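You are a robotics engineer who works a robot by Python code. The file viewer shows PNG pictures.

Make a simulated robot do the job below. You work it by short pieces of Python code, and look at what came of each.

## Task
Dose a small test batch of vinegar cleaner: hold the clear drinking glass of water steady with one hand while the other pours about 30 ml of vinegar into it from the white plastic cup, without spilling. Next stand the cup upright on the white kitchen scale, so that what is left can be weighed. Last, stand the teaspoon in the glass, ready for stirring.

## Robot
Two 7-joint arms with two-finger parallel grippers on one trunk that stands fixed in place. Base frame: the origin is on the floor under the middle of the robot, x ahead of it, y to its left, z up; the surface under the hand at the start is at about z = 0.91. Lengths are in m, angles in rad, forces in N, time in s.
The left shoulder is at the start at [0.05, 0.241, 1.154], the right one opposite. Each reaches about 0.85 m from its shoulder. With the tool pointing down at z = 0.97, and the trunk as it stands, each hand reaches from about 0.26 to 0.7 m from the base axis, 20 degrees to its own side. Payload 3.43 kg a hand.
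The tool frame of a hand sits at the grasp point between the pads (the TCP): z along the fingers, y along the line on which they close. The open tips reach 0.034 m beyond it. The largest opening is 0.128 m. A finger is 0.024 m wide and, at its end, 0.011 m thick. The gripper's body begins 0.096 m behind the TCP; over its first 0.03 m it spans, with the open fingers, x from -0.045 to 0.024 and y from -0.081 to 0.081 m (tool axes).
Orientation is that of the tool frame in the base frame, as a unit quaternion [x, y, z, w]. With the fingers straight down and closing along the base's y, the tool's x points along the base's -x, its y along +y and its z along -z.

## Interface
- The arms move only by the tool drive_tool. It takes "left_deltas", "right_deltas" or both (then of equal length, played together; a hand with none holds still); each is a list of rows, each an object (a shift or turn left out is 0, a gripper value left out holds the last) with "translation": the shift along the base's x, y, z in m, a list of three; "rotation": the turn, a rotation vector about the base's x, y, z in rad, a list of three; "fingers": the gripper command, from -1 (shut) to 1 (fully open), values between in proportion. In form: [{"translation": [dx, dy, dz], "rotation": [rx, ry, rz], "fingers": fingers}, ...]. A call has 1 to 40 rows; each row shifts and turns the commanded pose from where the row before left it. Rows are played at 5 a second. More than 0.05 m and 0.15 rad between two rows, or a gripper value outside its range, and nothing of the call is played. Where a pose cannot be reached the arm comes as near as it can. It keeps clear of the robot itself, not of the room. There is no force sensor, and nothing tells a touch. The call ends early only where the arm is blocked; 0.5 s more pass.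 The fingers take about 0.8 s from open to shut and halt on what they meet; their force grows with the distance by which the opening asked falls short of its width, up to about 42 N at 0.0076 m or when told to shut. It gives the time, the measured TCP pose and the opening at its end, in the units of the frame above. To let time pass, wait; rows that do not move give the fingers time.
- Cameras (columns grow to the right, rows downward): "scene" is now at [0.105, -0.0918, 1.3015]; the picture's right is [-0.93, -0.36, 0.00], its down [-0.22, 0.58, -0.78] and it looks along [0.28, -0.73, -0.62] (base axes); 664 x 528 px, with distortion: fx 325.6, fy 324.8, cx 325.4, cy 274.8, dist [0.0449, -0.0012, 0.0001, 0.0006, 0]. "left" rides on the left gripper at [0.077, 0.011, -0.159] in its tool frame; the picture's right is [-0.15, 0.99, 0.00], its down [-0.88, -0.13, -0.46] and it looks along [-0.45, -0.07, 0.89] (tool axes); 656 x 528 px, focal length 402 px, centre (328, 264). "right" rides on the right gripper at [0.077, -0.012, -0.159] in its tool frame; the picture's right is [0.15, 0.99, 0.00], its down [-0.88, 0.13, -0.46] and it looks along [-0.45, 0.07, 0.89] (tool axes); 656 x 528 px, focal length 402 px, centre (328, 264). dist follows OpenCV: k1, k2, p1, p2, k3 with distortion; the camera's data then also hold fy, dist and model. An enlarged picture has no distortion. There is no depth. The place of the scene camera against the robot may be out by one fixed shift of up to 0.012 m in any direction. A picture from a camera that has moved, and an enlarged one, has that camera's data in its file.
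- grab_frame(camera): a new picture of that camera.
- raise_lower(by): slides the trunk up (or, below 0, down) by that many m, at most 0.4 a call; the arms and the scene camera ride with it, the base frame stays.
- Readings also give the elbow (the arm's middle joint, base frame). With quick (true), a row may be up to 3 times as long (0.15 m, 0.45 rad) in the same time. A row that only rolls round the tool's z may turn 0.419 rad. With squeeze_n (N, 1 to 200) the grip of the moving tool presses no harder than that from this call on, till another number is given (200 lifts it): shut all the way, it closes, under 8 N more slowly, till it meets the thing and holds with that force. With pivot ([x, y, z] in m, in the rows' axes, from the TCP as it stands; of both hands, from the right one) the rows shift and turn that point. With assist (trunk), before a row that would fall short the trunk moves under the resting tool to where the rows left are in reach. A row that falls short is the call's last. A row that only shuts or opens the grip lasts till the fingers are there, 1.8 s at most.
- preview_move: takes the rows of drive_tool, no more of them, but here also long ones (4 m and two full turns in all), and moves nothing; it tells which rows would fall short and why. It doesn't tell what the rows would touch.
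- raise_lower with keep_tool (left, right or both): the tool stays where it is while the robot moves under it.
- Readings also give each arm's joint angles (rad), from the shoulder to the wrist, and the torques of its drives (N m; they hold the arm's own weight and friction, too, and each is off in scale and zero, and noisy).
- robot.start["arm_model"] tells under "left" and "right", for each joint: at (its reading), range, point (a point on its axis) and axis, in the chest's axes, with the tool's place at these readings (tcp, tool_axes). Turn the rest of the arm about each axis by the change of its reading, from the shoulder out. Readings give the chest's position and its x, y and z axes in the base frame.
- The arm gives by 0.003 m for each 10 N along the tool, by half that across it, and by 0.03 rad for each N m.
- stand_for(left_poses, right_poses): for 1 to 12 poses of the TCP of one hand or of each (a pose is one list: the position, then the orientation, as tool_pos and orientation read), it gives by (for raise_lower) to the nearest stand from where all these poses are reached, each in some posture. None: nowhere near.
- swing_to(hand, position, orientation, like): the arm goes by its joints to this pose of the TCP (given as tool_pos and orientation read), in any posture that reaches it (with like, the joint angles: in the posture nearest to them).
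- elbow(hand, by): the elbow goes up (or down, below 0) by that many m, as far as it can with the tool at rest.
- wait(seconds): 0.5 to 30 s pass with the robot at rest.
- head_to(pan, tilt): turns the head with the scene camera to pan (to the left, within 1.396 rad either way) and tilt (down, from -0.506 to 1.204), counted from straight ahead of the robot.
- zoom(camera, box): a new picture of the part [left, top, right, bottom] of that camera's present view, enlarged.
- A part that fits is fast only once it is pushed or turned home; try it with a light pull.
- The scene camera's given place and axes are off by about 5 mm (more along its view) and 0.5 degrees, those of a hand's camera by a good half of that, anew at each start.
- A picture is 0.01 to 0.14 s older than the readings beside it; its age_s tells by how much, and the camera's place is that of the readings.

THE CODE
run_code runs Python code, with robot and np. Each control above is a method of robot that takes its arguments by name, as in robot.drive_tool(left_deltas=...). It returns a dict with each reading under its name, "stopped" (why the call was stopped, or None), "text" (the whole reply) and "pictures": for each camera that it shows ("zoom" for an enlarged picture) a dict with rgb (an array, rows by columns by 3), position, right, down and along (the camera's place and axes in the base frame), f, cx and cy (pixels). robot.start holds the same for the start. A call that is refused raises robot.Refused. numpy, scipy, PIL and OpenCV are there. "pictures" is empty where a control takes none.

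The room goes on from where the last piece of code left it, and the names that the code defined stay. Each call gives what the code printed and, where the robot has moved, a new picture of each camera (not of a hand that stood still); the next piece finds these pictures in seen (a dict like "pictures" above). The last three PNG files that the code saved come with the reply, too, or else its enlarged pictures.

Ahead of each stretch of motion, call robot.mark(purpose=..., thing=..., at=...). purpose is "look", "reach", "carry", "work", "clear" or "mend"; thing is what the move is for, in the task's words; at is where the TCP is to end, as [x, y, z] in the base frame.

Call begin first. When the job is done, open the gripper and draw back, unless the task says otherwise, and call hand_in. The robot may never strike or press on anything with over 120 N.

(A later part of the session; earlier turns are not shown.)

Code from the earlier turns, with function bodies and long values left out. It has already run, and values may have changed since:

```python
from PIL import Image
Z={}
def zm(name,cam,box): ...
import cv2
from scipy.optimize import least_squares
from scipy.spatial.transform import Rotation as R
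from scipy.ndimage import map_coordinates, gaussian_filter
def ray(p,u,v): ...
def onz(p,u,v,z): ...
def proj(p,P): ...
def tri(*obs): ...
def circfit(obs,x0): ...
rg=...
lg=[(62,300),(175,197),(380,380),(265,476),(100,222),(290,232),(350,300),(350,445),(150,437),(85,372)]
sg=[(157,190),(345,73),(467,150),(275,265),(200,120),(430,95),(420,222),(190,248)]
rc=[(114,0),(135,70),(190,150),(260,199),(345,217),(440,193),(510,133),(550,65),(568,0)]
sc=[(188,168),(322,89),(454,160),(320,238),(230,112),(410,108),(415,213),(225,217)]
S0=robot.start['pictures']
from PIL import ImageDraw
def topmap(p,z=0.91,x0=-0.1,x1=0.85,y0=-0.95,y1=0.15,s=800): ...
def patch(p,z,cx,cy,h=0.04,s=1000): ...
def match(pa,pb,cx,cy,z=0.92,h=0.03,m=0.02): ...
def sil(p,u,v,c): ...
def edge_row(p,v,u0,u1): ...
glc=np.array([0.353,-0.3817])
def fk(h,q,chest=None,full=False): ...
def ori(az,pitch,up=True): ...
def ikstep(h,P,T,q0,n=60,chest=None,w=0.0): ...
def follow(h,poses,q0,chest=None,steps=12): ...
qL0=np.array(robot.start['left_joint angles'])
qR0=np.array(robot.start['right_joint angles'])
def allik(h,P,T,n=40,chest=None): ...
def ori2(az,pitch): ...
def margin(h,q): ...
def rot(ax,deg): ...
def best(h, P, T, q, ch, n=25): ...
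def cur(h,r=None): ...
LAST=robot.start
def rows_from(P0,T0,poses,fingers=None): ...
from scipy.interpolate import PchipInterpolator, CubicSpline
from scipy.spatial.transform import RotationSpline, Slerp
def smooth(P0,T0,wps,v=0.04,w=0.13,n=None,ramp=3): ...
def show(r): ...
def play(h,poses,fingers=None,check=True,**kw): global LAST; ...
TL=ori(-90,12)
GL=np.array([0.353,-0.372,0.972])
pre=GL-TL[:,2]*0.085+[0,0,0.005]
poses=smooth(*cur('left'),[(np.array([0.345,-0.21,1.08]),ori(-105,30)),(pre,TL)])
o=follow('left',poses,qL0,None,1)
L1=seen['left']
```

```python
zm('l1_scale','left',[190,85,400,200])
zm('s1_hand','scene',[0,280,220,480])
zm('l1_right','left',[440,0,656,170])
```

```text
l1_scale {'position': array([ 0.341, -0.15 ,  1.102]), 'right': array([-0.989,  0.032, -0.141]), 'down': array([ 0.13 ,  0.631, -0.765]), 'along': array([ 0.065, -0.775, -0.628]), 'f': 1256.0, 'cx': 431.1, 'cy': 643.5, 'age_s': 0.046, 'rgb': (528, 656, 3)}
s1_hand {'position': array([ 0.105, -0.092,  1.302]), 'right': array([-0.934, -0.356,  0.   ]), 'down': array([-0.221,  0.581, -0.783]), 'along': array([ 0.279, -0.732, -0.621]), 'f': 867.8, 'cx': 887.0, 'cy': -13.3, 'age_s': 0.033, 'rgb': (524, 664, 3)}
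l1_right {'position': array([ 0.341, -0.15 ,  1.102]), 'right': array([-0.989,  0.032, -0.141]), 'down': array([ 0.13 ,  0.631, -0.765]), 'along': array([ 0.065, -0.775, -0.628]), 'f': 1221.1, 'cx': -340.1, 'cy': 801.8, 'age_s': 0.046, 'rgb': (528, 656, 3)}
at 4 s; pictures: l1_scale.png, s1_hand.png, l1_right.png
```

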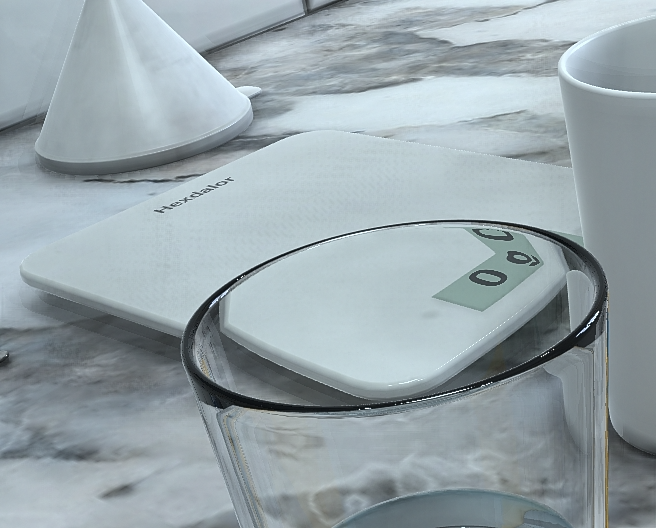

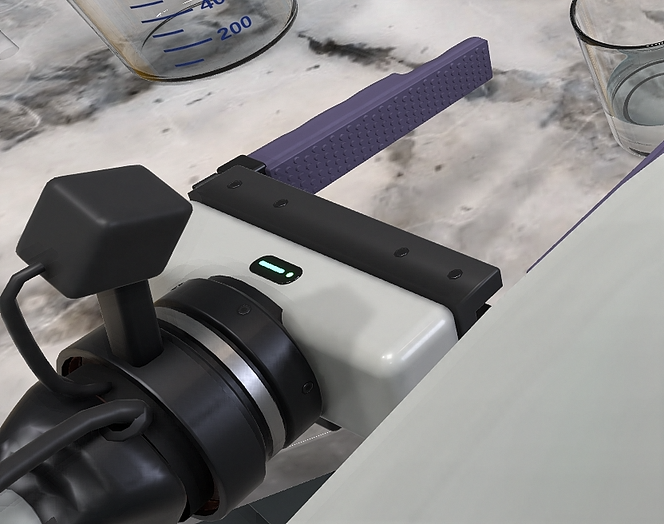

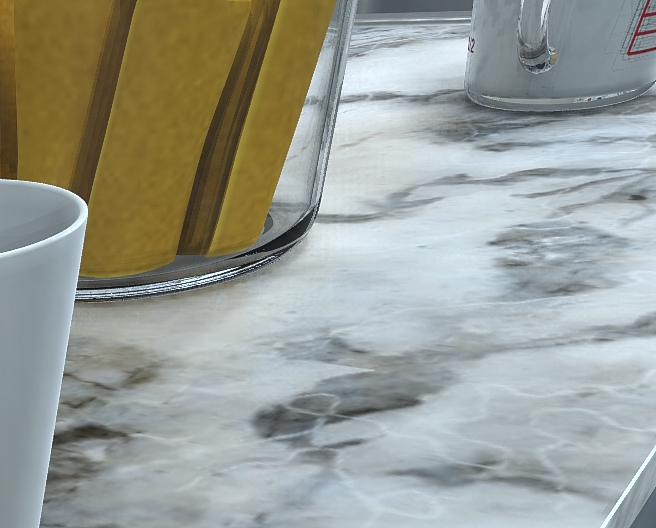

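```python
l1g=[(132,140),(370,22),(503,85),(290,189),(200,62),(450,33),(440,153),(175,183),(280,32),(490,120)]
print('glass',circfit([(Z['l1_glass'],l1g),(Z['r_glass'],rg)],[0.35,-0.37,1.0,0.04]))
print('glass',circfit([(Z['l1_glass'],l1g),(Z['l_glass'],lg)],[0.35,-0.37,1.0,0.04]))
print('glass',circfit([(Z['l1_glass'],l1g),(Z['s_glass'],sg)],[0.35,-0.37,1.0,0.04]))
x,_=circfit([(Z['l1_glass'],l1g),(Z['s_glass'],sg),(Z['l_glass'],lg),(Z['r_glass'],rg)],[0.35,-0.37,1.0,0.04]);print(x.round(4).tolist())
l1c=[(163,97),(360,28),(485,62),(280,126),(230,49),(440,34),(420,106),(190,117)]
print('cup',circfit([(Z['l1_cup'],l1c),(Z['r_cup'],rc)],[0.27,-0.47,1.0,0.04]))
print('cup',circfit([(Z['l1_cup'],l1c),(Z['s_cup'],sc)],[0.27,-0.47,1.0,0.04]))
x,_=circfit([(Z['l1_cup'],l1c),(Z['s_cup'],sc),(Z['r_cup'],rc)],[0.27,-0.47,1.0,0.04]);print(x.round(4).tolist())
print('spoon end',tri((Z['l1_spoon'],578,338),(Z['s_spoon'],412,387)))
print('spoon neck',tri((Z['l1_spoon'],232,250),(Z['s_spoon'],253,225)))
print('spoon tip',tri((Z['l1_spoon'],72,256),(Z['s_spoon'],178,175)))
print('scale text H',tri((Z['l1_scale'],160,210),(Z['s_all'],310,125)),tri((Z['l1_scale'],232,180),(Z['s_all'],357,115)))
print(tri((Z['l1_scale'],160,210),(S0['right'],134,164)),tri((Z['l1_scale'],232,180),(S0['right'],109,134)))
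# finger tips in the left camera: check of its mounting
P,T=cur('left')
for sy in (1,-1):
  for sx in (1,-1): print(sy,sx,proj(L1,P+T@np.array([0.012*sx,0.064*sy,0.034])))
print('glass base',[onz(Z['l1_glass'],u,v,0.916) for u,v in ((350,511),(440,490),(280,495))])
print('cup base',[onz(Z['l1_cup'],u,v,0.916) for u,v in ((315,499),(400,478),(240,484))])
```

```text
glass (array([ 0.354, -0.38 ,  1.   ,  0.041]), array([ 2.7,  0.5, -0.7,  0.8,  1.9, -1.1,  1.2,  3.3,  2.4,  1.1,  0.7, -1.1, -2.3, -0.8,  0.2, -1.5, -1.1, -2.3, -2.1, -1.8, -0.4,  0.5]))
glass (array([ 0.358, -0.395,  0.994,  0.043]), array([-0.1,  1.2,  2.3,  0.7, -0.3,  1. ,  3.2,  1.6,  1.5,  3.9, -1.2, -3.4, -0.9,  0. , -3.4, -2.2, -3.2, -0.9,  0. ,  0. ]))
glass (array([ 0.359, -0.39 ,  0.996,  0.042]), array([-1.3,  0.3,  3.6,  1.5, -2.3,  1.2,  4.7,  1.4, -0.1,  5.3, -0.2,  3. , -3.5, -6.3,  2.5, -0.4, -6.7, -2.6]))
[0.356, -0.3839, 1.0005, 0.0408]
cup (array([ 0.272, -0.483,  1.009,  0.038]), array([ 1.3,  1.2, -0.5,  0.8,  1.5, -0.5,  0.9,  1.4, -1. , -0.7, -0.7, -0.8, -0.8, -0.5, -0.5, -0.5, -0.7]))
cup (array([ 0.276, -0.49 ,  1.008,  0.038]), array([-2.3,  1.1,  4.3,  2.1, -2.3,  2.2,  5.2, -0.4,  0.7,  2.1, -3. , -4.2,  2. , -0.5, -5.3, -1.8]))
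[0.2748, -0.4849, 1.0095, 0.0369]
spoon end (array([ 0.525, -0.612,  0.9  ]), [0.0002104357274432187, 0.00021043572744337997])
spoon neck (array([ 0.61 , -0.659,  0.91 ]), [0.002133904105821839, 0.002133904105821839])
spoon tip (array([ 0.662, -0.689,  0.902]), [0.0033338877110418393, 0.0033338877110417253])
scale text H (array([ 0.467, -0.693,  0.92 ]), [0.0009047293163777215, 0.0009047293163781006]) (array([ 0.439, -0.718,  0.92 ]), [8.261140873375039e-05, 8.261140873388292e-05])
(array([ 0.462, -0.675,  0.926]), [0.0018260923939879491, 0.0018260923939877882]) (array([ 0.433, -0.7  ,  0.925]), [0.0027393121378109526, 0.0027393121378107934])
1 1 [[450.734 188.514]]
1 -1 [[451.105 232.941]]
-1 1 [[200.026 223.902]]
-1 -1 [[212.84  264.847]]
glass base [array([ 0.362, -0.333,  0.916]), array([ 0.34 , -0.336,  0.916]), array([ 0.379, -0.342,  0.916])]
cup base [array([ 0.284, -0.44 ,  0.916]), array([ 0.26 , -0.445,  0.916]), array([ 0.301, -0.453,  0.916])]
at 4 s; pictures: none, as the robot has not moved
```

```python
def match2(pa,pb,cx,cy,z,h=0.022,m=0.025):
    a=patch(pa,z,cx,cy,h); b=patch(pb,z,cx,cy,h+m)
    r=cv2.matchTemplate(b,a,cv2.TM_CCOEFF_NORMED); i,j=np.unravel_index(r.argmax(),r.shape)
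    if not(0<i<r.shape[0]-1 and 0<j<r.shape[1]-1): return None
    di=0.5*(r[i-1,j]-r[i+1,j])/(r[i-1,j]-2*r[i,j]+r[i+1,j]); dj=0.5*(r[i,j-1]-r[i,j+1])/(r[i,j-1]-2*r[i,j]+r[i,j+1])
    dx=-(i+di-(r.shape[0]-1)/2)/1000; dy=-(j+dj-(r.shape[1]-1)/2)/1000
    return float(r.max()),proj(pa,[cx,cy,z])[0],proj(pb,[cx+dx,cy+dy,z])[0],(dx,dy),float(a.std())
def inview(p,cx,cy,z,mg=20):
    P=np.array([cx,cy,z]);
    if (P-p['position'])@p['along']<0.05: return False
    u,v=proj(p,P)[0]; return mg<u<p['rgb'].shape[1]-mg and mg<v<p['rgb'].shape[0]-mg
V={'S0':(S0['scene'],'scene'),'R0':(S0['right'],'right'),'L0':(S0['left'],'left'),'L1':(L1,'left')}
OBST=[(0.353,-0.382,0.06),(0.274,-0.483,0.06),(0.378,-0.62,0.14),(0.14,-0.77,0.11),(0.49,-0.86,0.08),(0.69,-0.34,0.08),(0.66,-0.53,0.04),(0.57,-0.63,0.05)]
def matches(a,b,thr=0.85,step=0.035):
    out=[]
    for cx in np.arange(0.05,0.75,step):
      for cy in np.arange(-0.9,0.0,step):
        if cx-cy<0.59 or cx-cy>1.45 or any(np.hypot(cx-o[0],cy-o[1])<o[2] for o in OBST): continue
        if not(inview(V[a][0],cx,cy,0.913) and inview(V[b][0],cx,cy,0.913)): continue
        m=match2(V[a][0],V[b][0],cx,cy,0.913)
        if m and m[0]>thr and m[4]>2: out.append((a,b,m[1],m[2],(round(cx,2),round(cy,2)),np.round(m[3],4),round(m[0],2)))
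    return out
M=[]
import itertools
for a,b in itertools.combinations(V,2):
    m=matches(a,b);M+=m;print(a,b,len(m))
    for x in m[::max(1,len(m)//8)]: print('    ',x[4],x[5]*1000,x[6])
```

```text
S0 R0 31
     (np.float64(0.4), np.float64(-0.27)) [-8.2  4.5] 0.87
     (np.float64(0.44), np.float64(-0.8)) [-1.6 -0.1] 0.89
     (np.float64(0.44), np.float64(-0.23)) [-8.7  4.8] 0.97
     (np.float64(0.47), np.float64(-0.76)) [-2.   1.1] 0.9
     (np.float64(0.47), np.float64(-0.2)) [-9.3  4.7] 0.98
     (np.float64(0.51), np.float64(-0.51)) [-4.8  4.3] 0.87
     (np.float64(0.51), np.float64(-0.16)) [-9.7  4.8] 0.94
     (np.float64(0.54), np.float64(-0.37)) [-7.1  5.4] 0.96
     (np.float64(0.58), np.float64(-0.37)) [-6.9  6.7] 0.94
     (np.float64(0.61), np.float64(-0.55)) [-4.7  5. ] 0.87
     (np.float64(0.68), np.float64(-0.62)) [-4.1  5.4] 0.87
S0 L0 18
     (np.float64(0.4), np.float64(-0.34)) [-2.3 -0.9] 0.95
     (np.float64(0.4), np.float64(-0.2)) [-3.7  3.1] 0.93
     (np.float64(0.44), np.float64(-0.2)) [-3.1  3.2] 0.98
     (np.float64(0.47), np.float64(-0.2)) [-2.5  3.6] 0.97
     (np.float64(0.51), np.float64(-0.55)) [ 2.3 -7.3] 0.88
     (np.float64(0.51), np.float64(-0.2)) [-2.   3.9] 0.99
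     (np.float64(0.54), np.float64(-0.2)) [-0.9  3.8] 0.89
     (np.float64(0.58), np.float64(-0.23)) [0.5 2.7] 0.93
     (np.float64(0.61), np.float64(-0.23)) [0.9 3. ] 0.9
S0 L1 23
     (np.float64(0.19), np.float64(-0.58)) [ 0.3 14.4] 0.9
     (np.float64(0.33), np.float64(-0.86)) [ 5.4 13. ] 0.96
     (np.float64(0.37), np.float64(-0.9)) [ 6.2 14.1] 0.87
     (np.float64(0.4), np.float64(-0.9)) [ 6.4 13.9] 0.88
     (np.float64(0.4), np.float64(-0.76)) [-19.1   0.8] 0.91
     (np.float64(0.44), np.float64(-0.37)) [-2.2 17.1] 0.89
     (np.float64(0.51), np.float64(-0.51)) [ 1.2 15.8] 0.87
     (np.float64(0.58), np.float64(-0.83)) [ 6.7 13.4] 0.87
     (np.float64(0.58), np.float64(-0.37)) [-0.2 18.6] 0.91
     (np.float64(0.61), np.float64(-0.72)) [ 6.5 14.3] 0.92
     (np.float64(0.65), np.float64(-0.76)) [ 7.3 13.4] 0.93
     (np.float64(0.68), np.float64(-0.72)) [ 7.2 14.4] 0.93
R0 L0 22
     (np.float64(0.3), np.float64(-0.3)) [ 3.2 -4.1] 0.9
     (np.float64(0.37), np.float64(-0.27)) [ 4.6 -3. ] 0.9
     (np.float64(0.4), np.float64(-0.2)) [ 5.7 -1.6] 0.95
     (np.float64(0.44), np.float64(-0.2)) [ 6.3 -1.2] 0.97
     (np.float64(0.47), np.float64(-0.48)) [ 6.2 -9.5] 0.9
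     (np.float64(0.47), np.float64(-0.16)) [ 7.2 -1. ] 0.96
     (np.float64(0.51), np.float64(-0.55)) [  7.3 -12. ] 0.88
     (np.float64(0.51), np.float64(-0.16)) [ 7.8 -0.9] 0.89
     (np.float64(0.51), np.float64(-0.09)) [8.1 1. ] 0.96
     (np.float64(0.54), np.float64(-0.06)) [9.4 2.3] 0.9
     (np.float64(0.68), np.float64(-0.23)) [13.6 -2.9] 0.97
R0 L1 12
     (np.float64(0.44), np.float64(-0.48)) [ 6.1 11.6] 0.92
     (np.float64(0.51), np.float64(-0.55)) [ 6.3 11.4] 0.87
     (np.float64(0.51), np.float64(-0.51)) [ 6.3 11.4] 0.98
     (np.float64(0.54), np.float64(-0.51)) [ 6.9 11.2] 0.91
     (np.float64(0.58), np.float64(-0.83)) [ 7.3 12.2] 0.87
     (np.float64(0.58), np.float64(-0.51)) [ 7.4 11.2] 0.91
     (np.float64(0.58), np.float64(-0.37)) [ 4.9 11.7] 0.87
     (np.float64(0.61), np.float64(-0.83)) [ 8.1 11.9] 0.88
     (np.float64(0.61), np.float64(-0.58)) [ 8.1 10.4] 0.92
     (np.float64(0.61), np.float64(-0.55)) [ 8.3 10.9] 0.87
     (np.float64(0.65), np.float64(-0.58)) [ 7.8 10. ] 0.87
     (np.float64(0.68), np.float64(-0.65)) [ 9.6 10.6] 0.85
L0 L1 6
     (np.float64(0.3), np.float64(-0.34)) [ 0.7 16.4] 0.92
     (np.float64(0.4), np.float64(-0.34)) [-0.4 17.2] 0.85
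     (np.float64(0.44), np.float64(-0.37)) [-1.  18.3] 0.89
     (np.float64(0.51), np.float64(-0.55)) [-1.  22.6] 0.93
     (np.float64(0.51), np.float64(-0.51)) [-1.1 22.1] 0.98
     (np.float64(0.54), np.float64(-0.55)) [-1.6 23.2] 0.87
at 4 s; pictures: none, as the robot has not moved
```

```python
def adj(p,x):
    q=dict(p);A=np.c_[p['right'],p['down'],p['along']]
    U,_,Vt=np.linalg.svd(A);A=U@Vt
    B=A@R.from_rotvec(x[3:6]).as_matrix()
    q['position']=p['position']+A@x[:3];q['right'],q['down'],q['along']=B[:,0],B[:,1],B[:,2];return q
def rays_cam(p,uv):
    uv=np.atleast_2d(np.array(uv,float))
    if p.get('dist') is not None:
        K=np.array([[p['f'],0,p['cx']],[0,p['fy'],p['cy']],[0,0,1]]);xy=cv2.undistortPoints(uv[:,None,:],K,np.array(p['dist']))[:,0]
    else: xy=(uv-[p['cx'],p['cy']])/p['f']
    return np.c_[xy,np.ones(len(xy))]
def onzs(p,uv,z):
    d=rays_cam(p,uv)@np.array([p['right'],p['down'],p['along']]);return p['position']+d*((z-p['position'][2])/d[:,2])[:,None]
CI={'scene':0,'left':1,'right':2}
CIRC={'glass':[('r_glass','right',rg),('l_glass','left',lg),('s_glass','scene',sg),('l1_glass','left',l1g)],
      'cup':[('r_cup','right',rc),('s_cup','scene',sc),('l1_cup','left',l1c)]}
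def ba(M,CIRC,x0=None,verbose=True):
    groups={}
    for m in M: groups.setdefault((m[0],m[1]),[]).append((m[2],m[3]))
    def res(x,parts=False):
        cams=x[:18].reshape(3,6);zt=x[18];out={}
        for (a,b),l in groups.items():
            pa=adj(V[a][0],cams[CI[V[a][1]]]);pb=adj(V[b][0],cams[CI[V[b][1]]])
            A=onzs(pa,[u for u,_ in l],zt);B=onzs(pb,[u for _,u in l],zt)
            out[a+b]=((A-B)[:,:2]/0.0008).ravel()
        for k,(nm,obs) in enumerate(CIRC.items()):
            c=x[19+4*k:23+4*k]
            for zn,cam,pts in obs:
                P=onzs(adj(Z[zn],cams[CI[cam]]),pts,c[2]);out[nm+zn]=(np.hypot(*(P[:,:2]-c[:2]).T)-c[3])/0.0008
        out['prior']=(cams/np.array([[.005,.005,.007,.006,.006,.006],[.003]*3+[.004]*3,[.003]*3+[.004]*3])).ravel()
        return out if parts else np.concatenate(list(out.values()))
    if x0 is None: x0=np.r_[np.zeros(18),0.912,0.354,-0.382,1.005,0.04,0.274,-0.483,1.012,0.036]
    s=least_squares(res,x0,loss='soft_l1',x_scale=0.001)
    if verbose:
        print('cams mm/mrad\n',s.x[:18].reshape(3,6)*1000);print('table',round(s.x[18],4),'circles',s.x[19:].round(4).tolist())
        for k,v in res(s.x,True).items(): print(' ',k,len(v),'med',round(float(np.median(np.abs(v))),2),'max',round(float(np.abs(v).max()),1))
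    return s.x
XB=ba(M,CIRC)
print(L1['position'],Z['l1_glass']['position'],cur('left')[0]+cur('left')[1]@[0.077,0.011,-0.159])
print(fk('left',np.array(LAST['left_joint angles']))[0],LAST['left_tool_pos'])
```

```text
cams mm/mrad
 [[ 3.235  8.17  -8.275  4.478 -3.95  -6.471]
 [-0.202 -2.626  8.061  4.59   7.198 -0.046]
 [ 2.298 -1.322  0.347 -7.339  2.364  1.501]]
table 0.9116 circles [0.354, -0.3768, 1.0027, 0.0398, 0.2736, -0.4797, 1.0107, 0.037]
  S0R0 62 med 0.24 max 3.3
  S0L0 36 med 0.2 max 0.8
  S0L1 46 med 0.35 max 28.8
  R0L0 44 med 0.28 max 24.7
  R0L1 24 med 0.18 max 3.4
  L0L1 12 med 0.24 max 0.5
  glassr_glass 12 med 0.46 max 2.3
  glassl_glass 10 med 0.78 max 1.6
  glasss_glass 8 med 1.16 max 1.8
  glassl1_glass 10 med 0.85 max 2.0
  cupr_cup 9 med 0.22 max 0.4
  cups_cup 8 med 0.5 max 2.0
  cupl1_cup 8 med 0.71 max 1.9
  prior 18 med 0.76 max 2.7
[ 0.341 -0.15   1.102] [ 0.341 -0.15   1.102] [ 0.342 -0.15   1.101]
[ 0.353 -0.289  0.993] [0.3532, -0.2896, 0.9921]
at 4 s; pictures: none, as the robot has not moved
```

```python
a=robot.zoom(camera='left',box=[150,200,250,300])['pictures']['zoom'];b=robot.zoom(camera='left',box=[420,170,520,270])['pictures']['zoom']
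c=robot.zoom(camera='right',box=[140,160,240,260])['pictures']['zoom'];d=robot.zoom(camera='right',box=[410,200,510,300])['pictures']['zoom']
Z.update(ta=a,tb=b,tc=c,td=d)
def mark_tips(p,h,ci,X):
    im=Image.fromarray(p['rgb']);dr=ImageDraw.Draw(im);P,T=cur(h)
    for pp,col in ((p,'red'),(adj(p,X[:18].reshape(3,6)[ci]),'lime')):
        for sy in (1,-1):
            for sx in (1,-1):
                u,v=proj(pp,P+T@np.array([0.012*sx,0.064*sy,0.034]))[0];dr.ellipse([u-3,v-3,u+3,v+3],outline=col)
    return np.array(im)
Image.fromarray(np.hstack([mark_tips(a,'left',1,XB),mark_tips(b,'left',1,XB)])).save('tl.png')
Image.fromarray(np.hstack([mark_tips(c,'right',2,XB),mark_tips(d,'right',2,XB)])).save('tr.png')
```

```text
at 4 s; pictures: tl.png, tr.png
```

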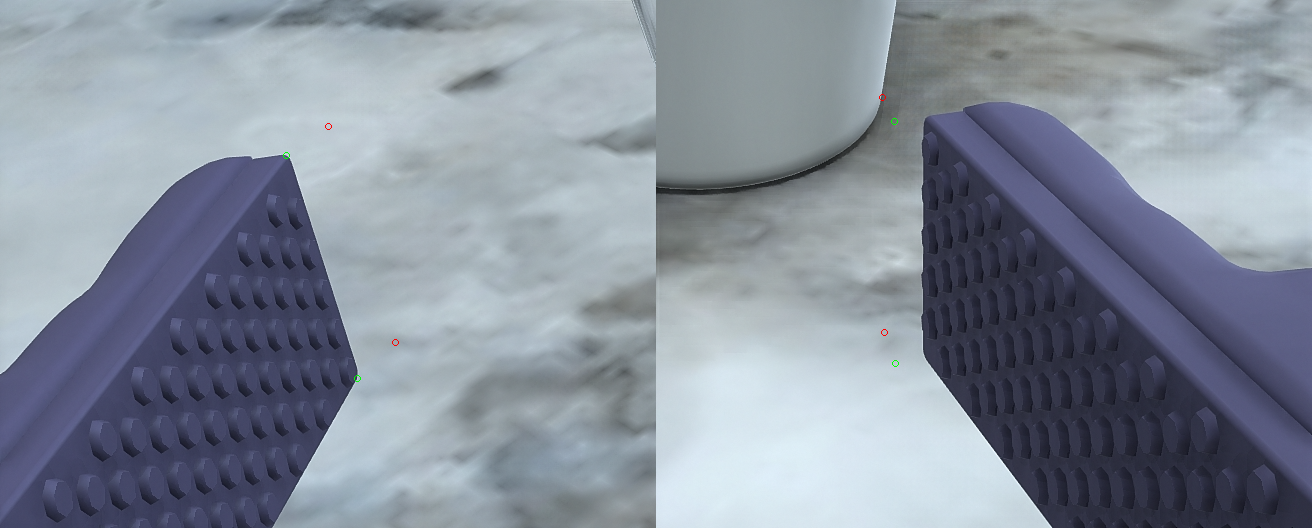

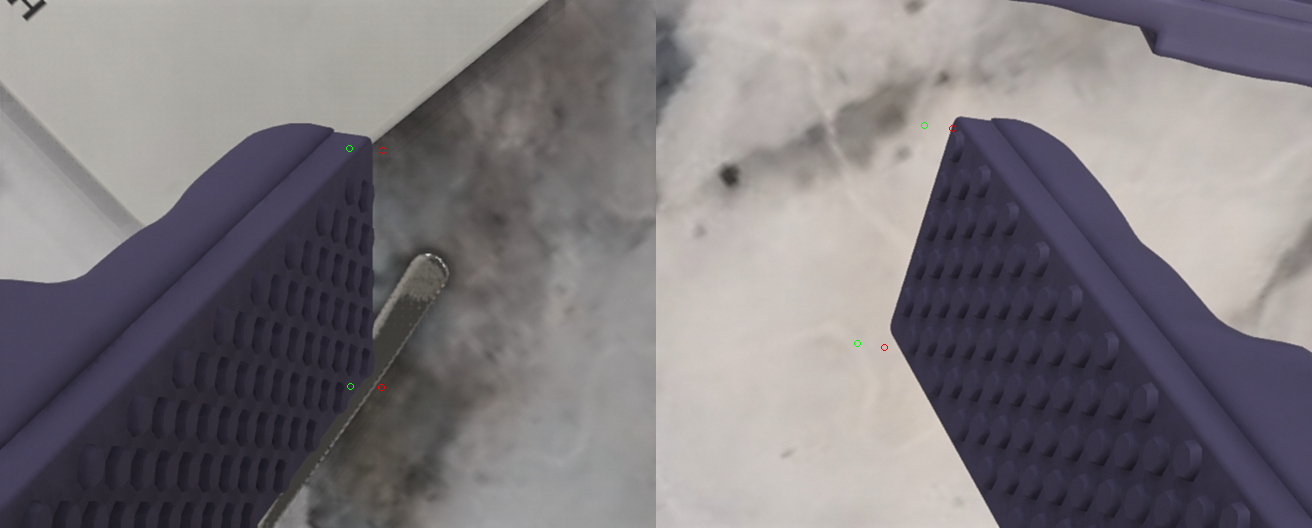

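```python
TIPS=[('ta','left',(288,154),1,-1),('ta','left',(359,377),-1,-1),('tb','left',(268,116),1,1),('tb','left',(268,355),-1,1),
      ('tc','right',(371,137),1,-1),('tc','right',(372,372),-1,-1),('td','right',(299,117),1,1),('td','right',(234,330),-1,1)]
TIPPOSE={h:cur(h) for h in ('left','right')}
def ba(M,CIRC,x0=None,verbose=True):
    groups={}
    for m in M: groups.setdefault((m[0],m[1]),[]).append((m[2],m[3]))
    def res(x,parts=False):
        cams=x[:18].reshape(3,6);zt=x[18];out={}
        for (a,b),l in groups.items():
            pa=adj(V[a][0],cams[CI[V[a][1]]]);pb=adj(V[b][0],cams[CI[V[b][1]]])
            A=onzs(pa,[u for u,_ in l],zt);B=onzs(pb,[u for _,u in l],zt)
            out[a+b]=((A-B)[:,:2]/0.001).ravel()
        for k,(nm,obs) in enumerate(CIRC.items()):
            c=x[19+4*k:23+4*k]
            for zn,cam,pts in obs:
                P=onzs(adj(Z[zn],cams[CI[cam]]),pts,c[2]);out[nm+zn]=(np.hypot(*(P[:,:2]-c[:2]).T)-c[3])/0.001
        o=[]
        for zn,h,uv,sx,sy in TIPS:
            P,T=TIPPOSE[h];o+=list((proj(adj(Z[zn],cams[CI[h]]),P+T@np.array([(0.012+x[27])*sx+x[30],(0.064+x[28])*sy,0.034+x[29]]))[0]-uv)/3)
        out['tips']=np.array(o)
        out['prior']=np.r_[(cams/np.array([[.005,.005,.008,.007,.007,.007],[.003,.003,.005]+[.005]*3,[.003,.003,.005]+[.005]*3])).ravel(),x[27:31]/0.001]
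        return out if parts else np.concatenate(list(out.values()))
    if x0 is None: x0=np.r_[np.zeros(18),0.912,0.354,-0.382,1.005,0.04,0.274,-0.483,1.012,0.036,0,0,0,0]
    s=least_squares(res,x0,loss='soft_l1',x_scale=0.001)
    if verbose:
        print('cams mm/mrad\n',s.x[:18].reshape(3,6)*1000);print('table',round(s.x[18],4),'circles',s.x[19:].round(4).tolist())
        for k,v in res(s.x,True).items(): print(' ',k,len(v),'med',round(float(np.median(np.abs(v))),2),'max',round(float(np.abs(v).max()),1))
    return s.x
XB=ba(M,CIRC)
def A_(p,cam): return adj(p,XB[:18].reshape(3,6)[CI[cam]])
print('spoon end',tri((A_(Z['l1_spoon'],'left'),578,338),(A_(Z['s_spoon'],'scene'),412,387),(A_(Z['tc'],'right'),436,260)))
print('spoon neck',tri((A_(Z['l1_spoon'],'left'),232,250),(A_(Z['s_spoon'],'scene'),253,225)))
print('spoon tip',tri((A_(Z['l1_spoon'],'left'),72,256),(A_(Z['s_spoon'],'scene'),178,175)))
print('scale',tri((A_(Z['l1_scale'],'left'),160,210),(A_(Z['s_all'],'scene'),310,125),(A_(S0['right'],'right'),134,164)),tri((A_(Z['l1_scale'],'left'),232,180),(A_(Z['s_all'],'scene'),357,115),(A_(S0['right'],'right'),109,134)))
```

```text
cams mm/mrad
 [[ 2.631  8.612 -4.946  5.499 -4.182 -7.457]
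 [-1.135 -2.027 11.596  4.835  5.46  -1.126]
 [-0.143  0.609  2.18  -4.635  1.53  -0.096]]
table 0.9089 circles [0.3558, -0.3791, 1.0002, 0.0399, 0.2754, -0.4825, 1.0083, 0.0371, -0.0004, 0.0001, -0.0002, -0.0003]
  S0R0 62 med 0.2 max 2.5
  S0L0 36 med 0.19 max 0.9
  S0L1 46 med 0.27 max 23.1
  R0L0 44 med 0.24 max 19.9
  R0L1 24 med 0.18 max 2.9
  L0L1 12 med 0.24 max 0.4
  glassr_glass 12 med 0.3 max 1.9
  glassl_glass 10 med 0.63 max 1.4
  glasss_glass 8 med 0.88 max 1.5
  glassl1_glass 10 med 0.66 max 1.6
  cupr_cup 9 med 0.16 max 0.3
  cups_cup 8 med 0.45 max 1.5
  cupl1_cup 8 med 0.54 max 1.5
  tips 16 med 0.35 max 0.9
  prior 22 med 0.48 max 2.3
spoon end (array([ 0.511, -0.589,  0.91 ]), [0.0008106152344004476, 0.0004630806720584335, 0.0010354100208705942])
spoon neck (array([ 0.588, -0.629,  0.922]), [8.004634772973361e-05, 8.004634772955637e-05])
spoon tip (array([ 0.635, -0.655,  0.916]), [0.0004013496401277309, 0.0004013496401278403])
scale (array([ 0.461, -0.673,  0.926]), [0.0011641704976321488, 0.0017997605753846666, 0.00273107364031749]) (array([ 0.432, -0.698,  0.927]), [0.0004321498463064391, 0.000842987065599755, 0.0010551966742093062])
at 4 s; pictures: none, as the robot has not moved
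```

```python
GC=np.array([0.3555,-0.379]);CC=np.array([0.275,-0.4825]);ZT=0.9095
GL=np.array([0.3555,-0.371,0.967])
poses=smooth(*cur('left'),[(GL,TL)],v=0.02)
n=len(poses);f=list(np.linspace(0.9,0.55,n))
poses+= [poses[-1]];f+=[-1]
robot.mark(purpose='reach',thing='clear drinking glass',at=GL.tolist())
r=play('left',poses,f,squeeze_n=14)
```

```text
left [0.3556, -0.3706, 0.97] [0.55, -0.549, 0.445, 0.445] gap 0.0758 q [1.356, -0.225, -1.794, 1.319, -0.709, -0.016, -1.021] elbow [0.3384, 0.1504, 1.0869]
right [0.3963, -0.4573, 1.2371] [0.0, 1.0, 0.0, 0.0] gap 0.1279 q [-0.206, 2.349, 0.414, 1.255, 2.285, -1.876, 0.049] elbow [0.1124, -0.4545, 1.3686]
t 8.3 stopped None chest [-0.0014, -0.0001, 1.154]
err [0.    0.    0.003] [-0.     0.001  0.001]
at 8 s; pictures: scene, left
```

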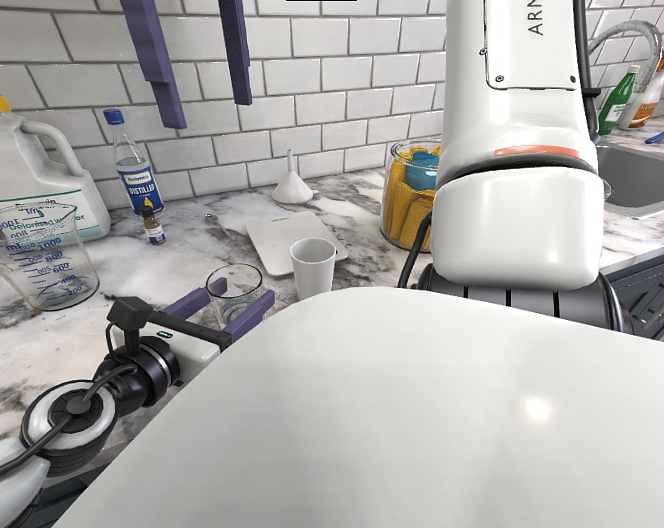

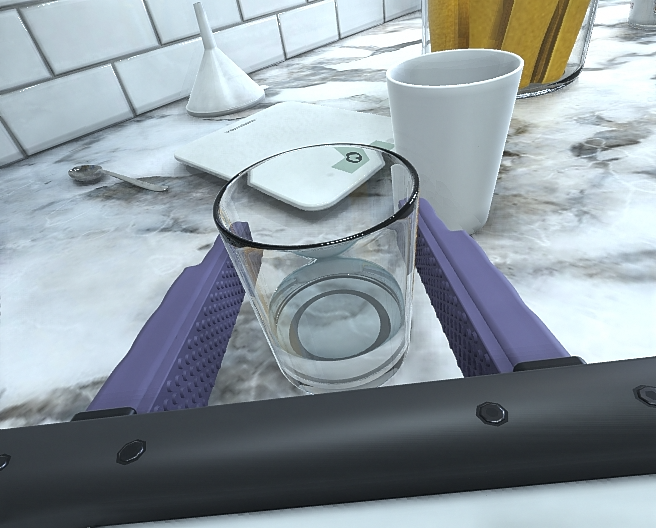

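```python
L2=seen['left']
p=zm('l2_glass','left',[200,135,440,400])
p=zm('l2_level','left',[255,270,425,400])
```

```text
l2_glass {'position': array([ 0.345, -0.23 ,  1.078]), 'right': array([-0.989,  0.031, -0.143]), 'down': array([ 0.13 ,  0.628, -0.767]), 'along': array([ 0.066, -0.777, -0.626]), 'f': 801.1, 'cx': 343.9, 'cy': 257.0, 'age_s': 0.027, 'rgb': (528, 656, 3)}
l2_level {'position': array([ 0.345, -0.23 ,  1.078]), 'right': array([-0.989,  0.031, -0.143]), 'down': array([ 0.13 ,  0.628, -0.767]), 'along': array([ 0.066, -0.777, -0.626]), 'f': 1551.5, 'cx': 281.7, 'cy': -10.0, 'age_s': 0.027, 'rgb': (528, 656, 3)}
at 8 s; pictures: l2_glass.png, l2_level.png
```

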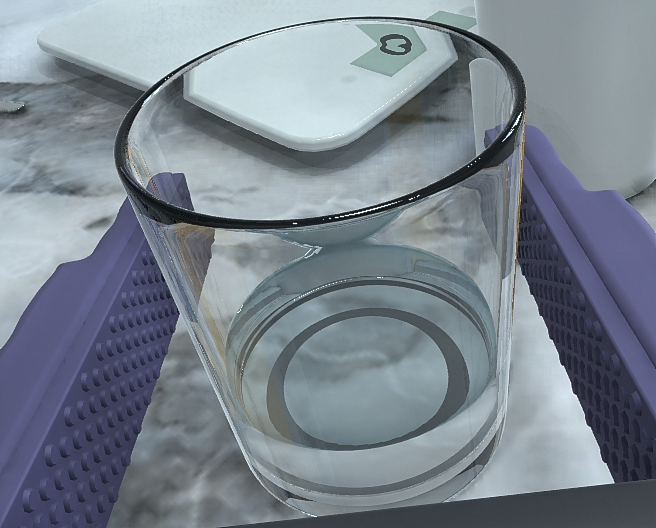

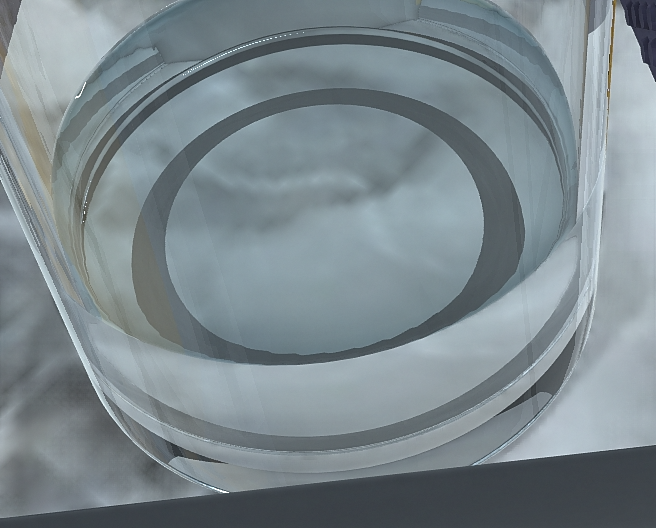

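```python
pg=A_(Z['l2_glass'],'left')
l2g=[(115,160),(375,16),(526,100),(290,230),(200,57),(470,38),(450,187),(160,217),(280,28)]
for z in (0.998,1.0,1.002):
    P=onzs(pg,l2g,z)[:,:2];s=least_squares(lambda x:np.hypot(*(P-x[:2]).T)-x[2],[0.35,-0.38,0.04]);print(z,s.x.round(4).tolist(),(s.fun*1000).round(1))
P=onzs(pg,l2g,1.0)[:,:2];gx=least_squares(lambda x:np.hypot(*(P-x[:2]).T)-x[2],[0.35,-0.38,0.04]).x
def edge_sub(p,v,u0,u1):
    g=p['rgb'].astype(float).mean(2); g=gaussian_filter(g,(1.0,0.7)); r=np.abs(np.gradient(g[v]))[u0:u1]; return u0+int(r.argmax())
for u,v in ((128,200),(165,285),(205,375),(238,447),(524,170),(518,270),(511,380)): print((u,v),sil(pg,u,v,gx))
p1=A_(Z['l1_glass'],'left')
for u,v in ((150,192),(180,278),(210,360),(236,432),(503,130),(503,250),(503,380),(502,415)): print('l1',(u,v),sil(p1,u,v,gx))
im=Image.fromarray(Z['l2_glass']['rgb']);d=ImageDraw.Draw(im)
for u,v in l2g+[(128,200),(165,285),(205,375),(238,447),(524,170),(518,270),(511,380)]: d.ellipse([u-2,v-2,u+2,v+2],outline='red')
im.resize((1312,1056)).save('a.png')
```

```text
0.998 [0.3578, -0.3823, 0.0406] [-0.9  1.1  0.1 -0.  -0.4 -1.4  0.3  0.7  0.5]
1.0 [0.3575, -0.3784, 0.0395] [-0.9  1.1  0.1 -0.  -0.4 -1.4  0.3  0.7  0.5]
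1.002 [0.3572, -0.3746, 0.0384] [-0.9  1.1  0.1 -0.  -0.4 -1.4  0.3  0.7  0.5]
(128, 200) (0.0388, 0.9931)
(165, 285) (0.0378, 0.9714)
(205, 375) (0.0365, 0.9433)
(238, 447) (0.0349, 0.9157)
(524, 170) (0.0392, 0.984)
(518, 270) (0.038, 0.9583)
(511, 380) (0.0362, 0.9229)
l1 (150, 192) (0.037, 0.9886)
l1 (180, 278) (0.0358, 0.9659)
l1 (210, 360) (0.0342, 0.9414)
l1 (236, 432) (0.0327, 0.9173)
l1 (503, 130) (0.0408, 0.9894)
l1 (503, 250) (0.0393, 0.9592)
l1 (503, 380) (0.0375, 0.9204)
l1 (502, 415) (0.0366, 0.9086)
at 8 s; pictures: a.png
```

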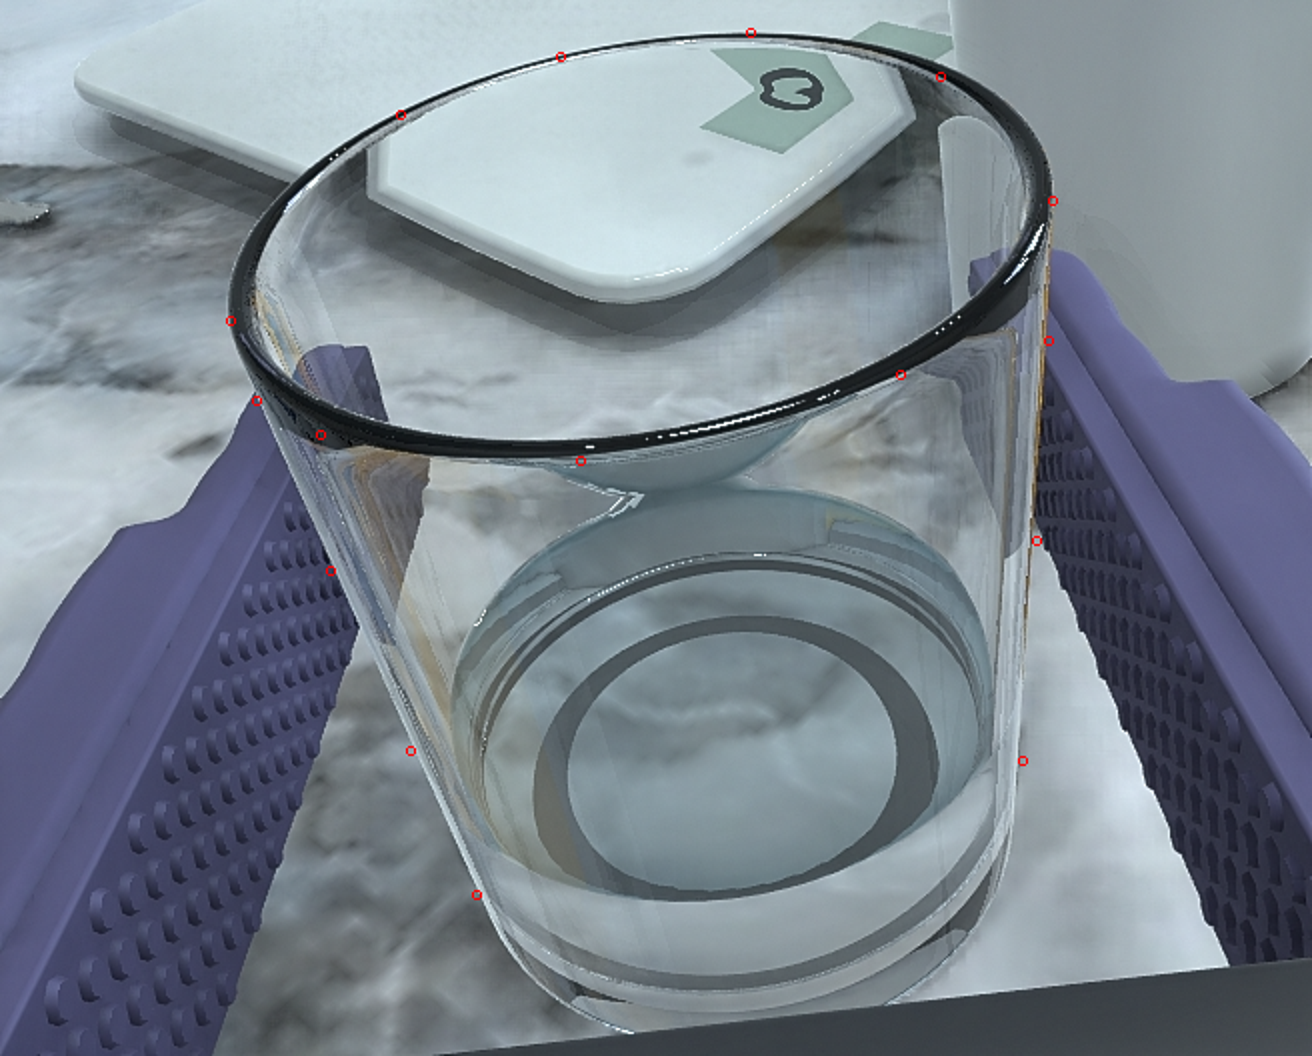

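```python
def snap(p,c,z,r,angs,w=0.003,sign=None,sig=0.8):
    g=gaussian_filter(p['rgb'].astype(float).mean(2),sig);out=[]
    for a in np.radians(angs):
        rr=r+np.linspace(-w,w,121);uv=proj(p,np.c_[c[0]+rr*np.cos(a),c[1]+rr*np.sin(a),np.full(121,z)])
        if uv.min()<1 or uv[:,0].max()>g.shape[1]-2 or uv[:,1].max()>g.shape[0]-2: continue
        d=np.gradient(map_coordinates(g,[uv[:,1],uv[:,0]],order=1));d=np.abs(d) if sign is None else d*sign
        out.append(uv[d.argmax()])
    return np.array(out)
def cf(p,uv,z):
    P=onzs(p,uv,z)[:,:2];s=least_squares(lambda x:np.hypot(*(P-x[:2]).T)-x[2],np.r_[P.mean(0),0.035],loss='soft_l1',f_scale=0.0002);return s.x,np.median(np.abs(s.fun))
pr=A_(Z['r_glass'],'right');angs=np.arange(0,360,10)
x,_=cf(pr,rg,1.0);uo=snap(pr,x,1.0,x[2],angs,0.0015,1);xo,e=cf(pr,uo,1.0);print('outer',xo.round(4).tolist(),e)
ui=snap(pr,xo,1.0,xo[2]-0.003,angs,0.0015,-1);xi,e=cf(pr,ui,1.0);print('inner',xi.round(4).tolist(),e)
wp=[(426,235),(410,170),(365,115),(300,96),(410,305),(350,372),(270,396),(205,378)]
x,_=cf(pr,wp,0.94);uw=snap(pr,x,0.94,x[2],np.arange(0,200,8),0.0015,1)
for z in (0.93,0.935,0.94,0.945): print('water',z,cf(pr,uw,z)[0].round(4).tolist())
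x,_=cf(pg,l2g,1.0);u2=snap(pg,x,1.0,x[2],angs,0.002,1);x2,e=cf(pg,u2,1.0);print('l2 outer',x2.round(4).tolist(),e)
def dots(p,uvs,name,sc=1):
    im=Image.fromarray(p['rgb']).resize((p['rgb'].shape[1]*sc,p['rgb'].shape[0]*sc),Image.BICUBIC);d=ImageDraw.Draw(im)
    for uv,col in zip(uvs,('red','lime','yellow','cyan')):
        for u,v in uv: u=(u+.5)*sc;v=(v+.5)*sc;d.ellipse([u-1.5,v-1.5,u+1.5,v+1.5],fill=col)
    im.save(name)
dots(pr,[uo,ui,uw],'a.png');dots(pg,[u2],'b.png')
```

```text
outer [0.3561, -0.3787, 0.039] 0.00039916498610120116
inner [0.3561, -0.3792, 0.0365] 0.00015450310846941775
water 0.93 [0.3566, -0.3778, 0.0344]
water 0.935 [0.3563, -0.3788, 0.034]
water 0.94 [0.3559, -0.3798, 0.0336]
water 0.945 [0.3555, -0.3807, 0.0333]
l2 outer [0.3572, -0.379, 0.0396] 0.0002871469829983618
at 8 s; pictures: a.png, b.png
```

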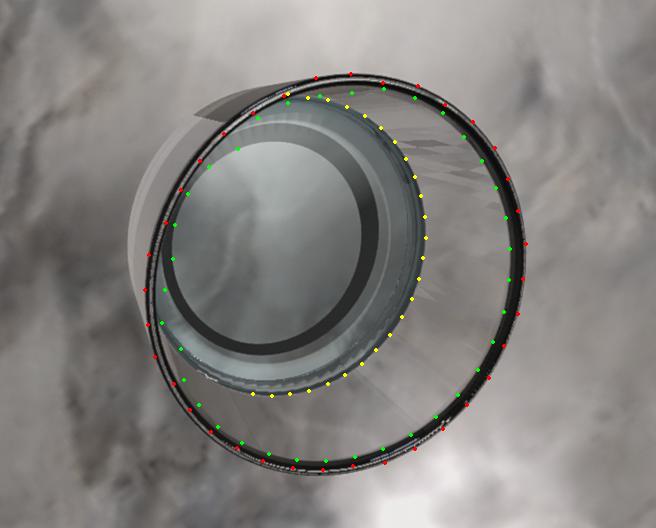

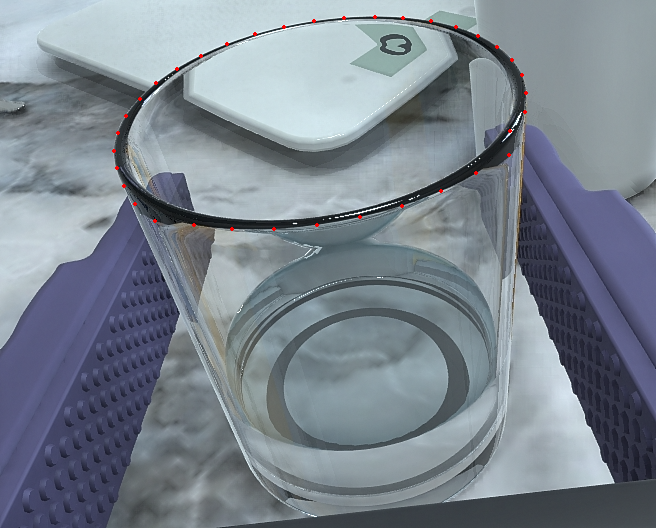

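```python
GX=x2[:2].copy()
def r_out(z): return 0.0395-(1.0-z)*0.050
def r_in(z): return r_out(z)-0.0024
def hitcone(o,d,rf,t0):
    from scipy.optimize import brentq
    tc=((GX-o[:2])@d[:2])/(d[:2]@d[:2]);f=lambda t:np.hypot(*((o+t*d)[:2]-GX))-rf((o+t*d)[2])
    t=brentq(f,t0,tc);return o+t*d
def level_px(p,u,v,n=1.5):
    o,d=ray(p,u,v);P=hitcone(o,d,r_out,0);N=np.r_[(P[:2]-GX)/np.linalg.norm(P[:2]-GX),-0.05];N/=np.linalg.norm(N)
    c=-d@N;k=1-(1-c*c)/n**2;d2=d/n+(c/n-np.sqrt(k))*N
    return hitcone(P,d2,r_in,0)[2]
def near_edge(p,v0,v1,cols):
    g=gaussian_filter(p['rgb'].astype(float).mean(2),(0.8,2));return [(u,v0+int(np.gradient(g[v0:v1,u]).argmax())) for u in cols]
pl=A_(Z['l2_level'],'left');e0=near_edge(pl,325,385,range(240,421,30));print(e0,[round(level_px(pl,u,v),4) for u,v in e0])
AZ=25;PT=35
TC=ori(AZ,PT,False);C=np.r_[CC,0.957]
def pour_pose(Tg,az,beta,psi,theta,lip,hr=1.008-0.957,rr=0.036):
    # cup frame at grasp: lip direction az+beta ; world: lip direction psi, tilt theta ; lip at point lip
    Rz=rot([0,0,1],psi-az-beta);ax=[-np.sin(np.radians(psi)),np.cos(np.radians(psi)),0]
    Rc=rot(ax,theta)@Rz;b=np.radians(az+beta)
    return lip-Rc@np.array([rr*np.cos(b),rr*np.sin(b),hr]),Rc@Tg
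P0,T0=cur('right')
hi=(np.array([0.285,-0.495,1.15]),ori(10,70,False));pre=(C+np.array([-0.055,-0.026,0.065]),ori(AZ,42,False))
path=smooth(P0,T0,[hi,pre,(C,TC)])
o=follow('right',path,qR0,None,2)
for (P,T),(q,e) in list(zip(path,o))[::2]+[(path[-1],o[-1])]: print(P,q,round(e,3),fk('right',q,None,True)[2][3])
print(robot.preview_move(right_deltas=rows_from(P0,T0,path))['text'])
qg=o[-1][0]
for beta in (60,75,90):
  for psi in (110,125,140):
    u=np.array([np.cos(np.radians(psi)),np.sin(np.radians(psi)),0]);lip=np.r_[GC,1.025]-0.015*u
    seq=[(C+[0.03,0,0.03],TC)]+[pour_pose(TC,AZ,beta,psi,th,lip-u*(0.04 if th==0 else 0)) for th in (0,30,50,65)]
    oo=follow('right',seq,qg,None,6);q=oo[-1][0]
    print(beta,psi,q,'m',round(min(margin('right',a) for a,_ in oo),2),round(max(e for _,e in oo),3),fk('right',q,None,True)[2][[3,5]].ravel(),robot.preview_move(right_deltas=rows_from(P0,T0,[hi,pre,(C,TC)]+seq))['text'][:100])
```

```text
[(240, 363), (270, 365), (300, 364), (330, 361), (360, 356), (390, 348), (420, 338)] [np.float64(0.9394), np.float64(0.9393), np.float64(0.9393), np.float64(0.9392), np.float64(0.9392), np.float64(0.9393), np.float64(0.9393)]
[ 0.391 -0.459  1.234] [-0.174  2.323  0.409  1.291  2.269 -1.869  0.055] 0.0 [ 0.105 -0.462  1.365]
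[ 0.347 -0.475  1.206] [ 0.15   2.078  0.306  1.583  2.121 -1.845  0.103] 0.0 [ 0.045 -0.509  1.311]
[ 0.287 -0.494  1.153] [ 1.373  1.846 -0.632  1.921  1.92  -1.902  0.052] 0.0 [-0.019 -0.542  1.184]
[ 0.245 -0.504  1.093] [ 1.69   2.253 -1.115  2.09   2.027 -1.555 -0.352] 0.0 [-0.132 -0.493  1.141]
[ 0.22  -0.508  1.03 ] [ 1.928  2.506 -1.463  2.092  2.066 -1.428 -0.782] 0.0 [-0.174 -0.441  1.073]
[ 0.255 -0.492  0.973] [ 1.971  2.549 -1.746  2.114  2.036 -1.184 -0.938] 0.0 [-0.176 -0.43   1.055]
[ 0.275 -0.482  0.957] [ 2.02   2.532 -1.844  2.121  1.99  -1.114 -0.936] 0.0 [-0.167 -0.434  1.044]
[ 0.275 -0.482  0.957] [ 2.02   2.532 -1.844  2.121  1.99  -1.114 -0.936] 0.0 [-0.167 -0.434  1.044]
every row is in reach
60 110 [ 2.091  2.117 -1.794  2.46   1.161 -1.105 -0.953] m 0.05 0.0 [-0.073 -0.516  1.078  0.196 -0.431  1.181] every row is in reach
60 125 [ 2.278  2.109 -1.918  2.305  1.418 -1.098 -1.374] m 0.15 0.0 [-0.054 -0.517  1.056  0.215 -0.471  1.181] every row is in reach
60 140 [ 2.561  2.088 -2.118  2.141  1.615 -1.22  -1.723] m 0.12 0.0 [-0.018 -0.519  1.033  0.244 -0.504  1.181] every row is in reach
75 110 [ 2.048  2.268 -1.918  2.503  0.857 -0.844 -0.719] m 0.01 0.026 [-0.111 -0.49   1.063  0.175 -0.433  1.136] right hand would fall short: row 8 (row 8: joint 4 at its end (1 is at the shoulder); short by 0.007
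75 125 [ 2.171  2.257 -1.956  2.379  1.317 -0.781 -1.266] m 0.13 0.0 [-0.096 -0.492  1.045  0.188 -0.465  1.139] every row is in reach
75 140 [ 2.356  2.204 -2.058  2.197  1.682 -0.901 -1.716] m 0.15 0.0 [-0.063 -0.501  1.028  0.216 -0.506  1.139] every row is in reach
90 110 [ 2.127  2.417 -2.167  2.503  0.402 -0.677 -0.422] m 0.01 0.056 [-0.132 -0.459  1.028  0.162 -0.428  1.082] right hand would fall short: row 7, 8 (row 7: joint 4 at its end (1 is at the shoulder); short by 0.
90 125 [ 2.138  2.376 -2.096  2.428  1.07  -0.479 -1.051] m 0.09 0.0 [-0.123 -0.468  1.032  0.171 -0.452  1.093] every row is in reach
90 140 [ 2.32   2.338 -2.139  2.242  1.717 -0.641 -1.727] m 0.15 0.0 [-0.092 -0.476  1.008  0.196 -0.497  1.093] every row is in reach
at 8 s; pictures: scene
```

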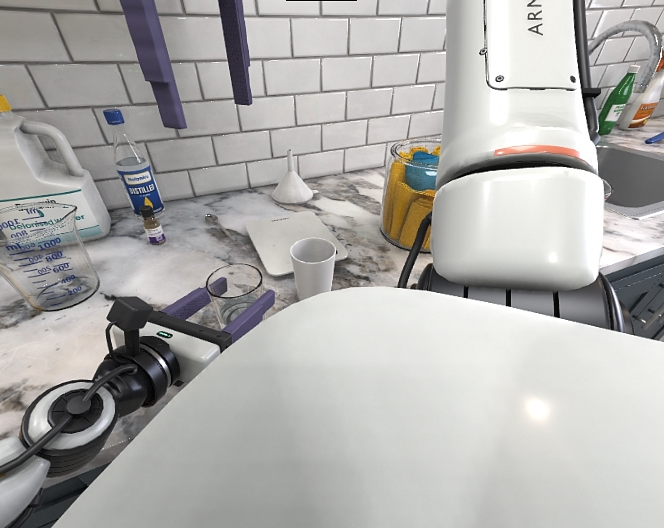

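```python
LV0=0.9393
mid=(np.array([0.238,-0.502,1.075]),ori(22,54,False))
path=smooth(*cur('right'),[(np.array([0.30,-0.488,1.16]),ori(10,72,False)),mid],v=0.028,w=0.09)
print(len(path))
robot.mark(purpose='reach',thing='white plastic cup',at=C.tolist())
r=play('right',path,np.linspace(1,0.72,len(path)))
```

```text
12
left [0.3555, -0.3705, 0.97] [-0.549, 0.55, -0.444, -0.446] gap 0.0758 q [1.36, -0.225, -1.794, 1.321, -0.707, -0.017, -1.019] elbow [0.3384, 0.1504, 1.0869]
right [0.2391, -0.5007, 1.0724] [-0.18, 0.934, 0.059, 0.304] gap 0.1149 q [1.52, 2.389, -1.169, 2.105, 2.161, -1.347, -0.613] elbow [-0.1619, -0.4662, 1.1739]
t 11.6 stopped None chest [0.0012, 0.0006, 1.1535]
err [ 0.001  0.001 -0.003] [ 0.001 -0.001 -0.003]
at 12 s; pictures: scene, right
```

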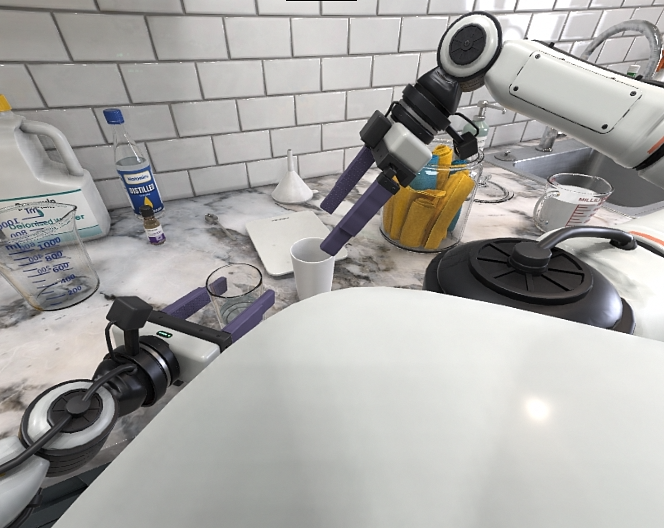

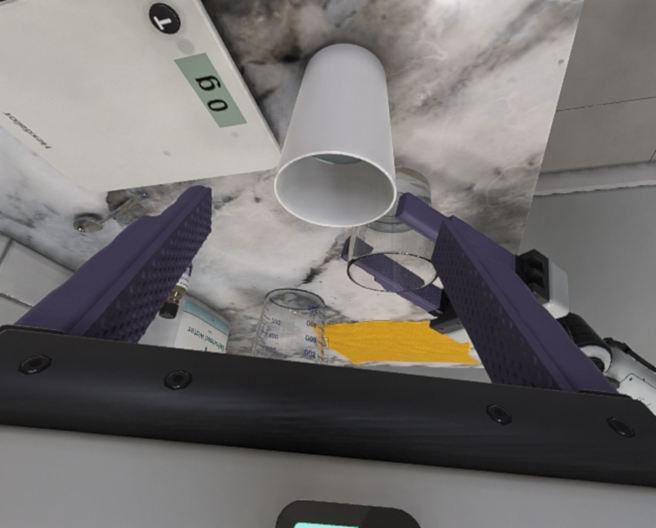

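```python
R1=seen['right'];S2=seen['scene']
p=zm('r1_cup','right',[255,35,415,235]);p2=zm('r1_rim','right',[265,135,410,235])
pc=A_(Z['r1_rim'],'right')
angs=np.arange(0,360,10)
u=snap(pc,CC,1.008,0.037,angs,0.004)
dots(pc,[u,proj(pc,np.c_[CC[0]+0.037*np.cos(np.radians(angs)),CC[1]+0.037*np.sin(np.radians(angs)),np.full(36,1.008)])],'a.png')
```

```text
r1_cup {'position': array([ 0.097, -0.569,  1.157]), 'right': array([-0.479,  0.874, -0.085]), 'down': array([0.362, 0.284, 0.888]), 'along': array([ 0.8  ,  0.395, -0.452]), 'f': 1061.4, 'cx': 309.5, 'cy': 604.6, 'age_s': 0.039, 'rgb': (528, 656, 3)}
r1_rim {'position': array([ 0.097, -0.569,  1.157]), 'right': array([-0.479,  0.874, -0.085]), 'down': array([0.362, 0.284, 0.888]), 'along': array([ 0.8  ,  0.395, -0.452]), 'f': 1819.0, 'cx': 285.0, 'cy': 621.4, 'age_s': 0.039, 'rgb': (528, 656, 3)}
at 12 s; pictures: r1_cup.png, r1_rim.png, a.png
```

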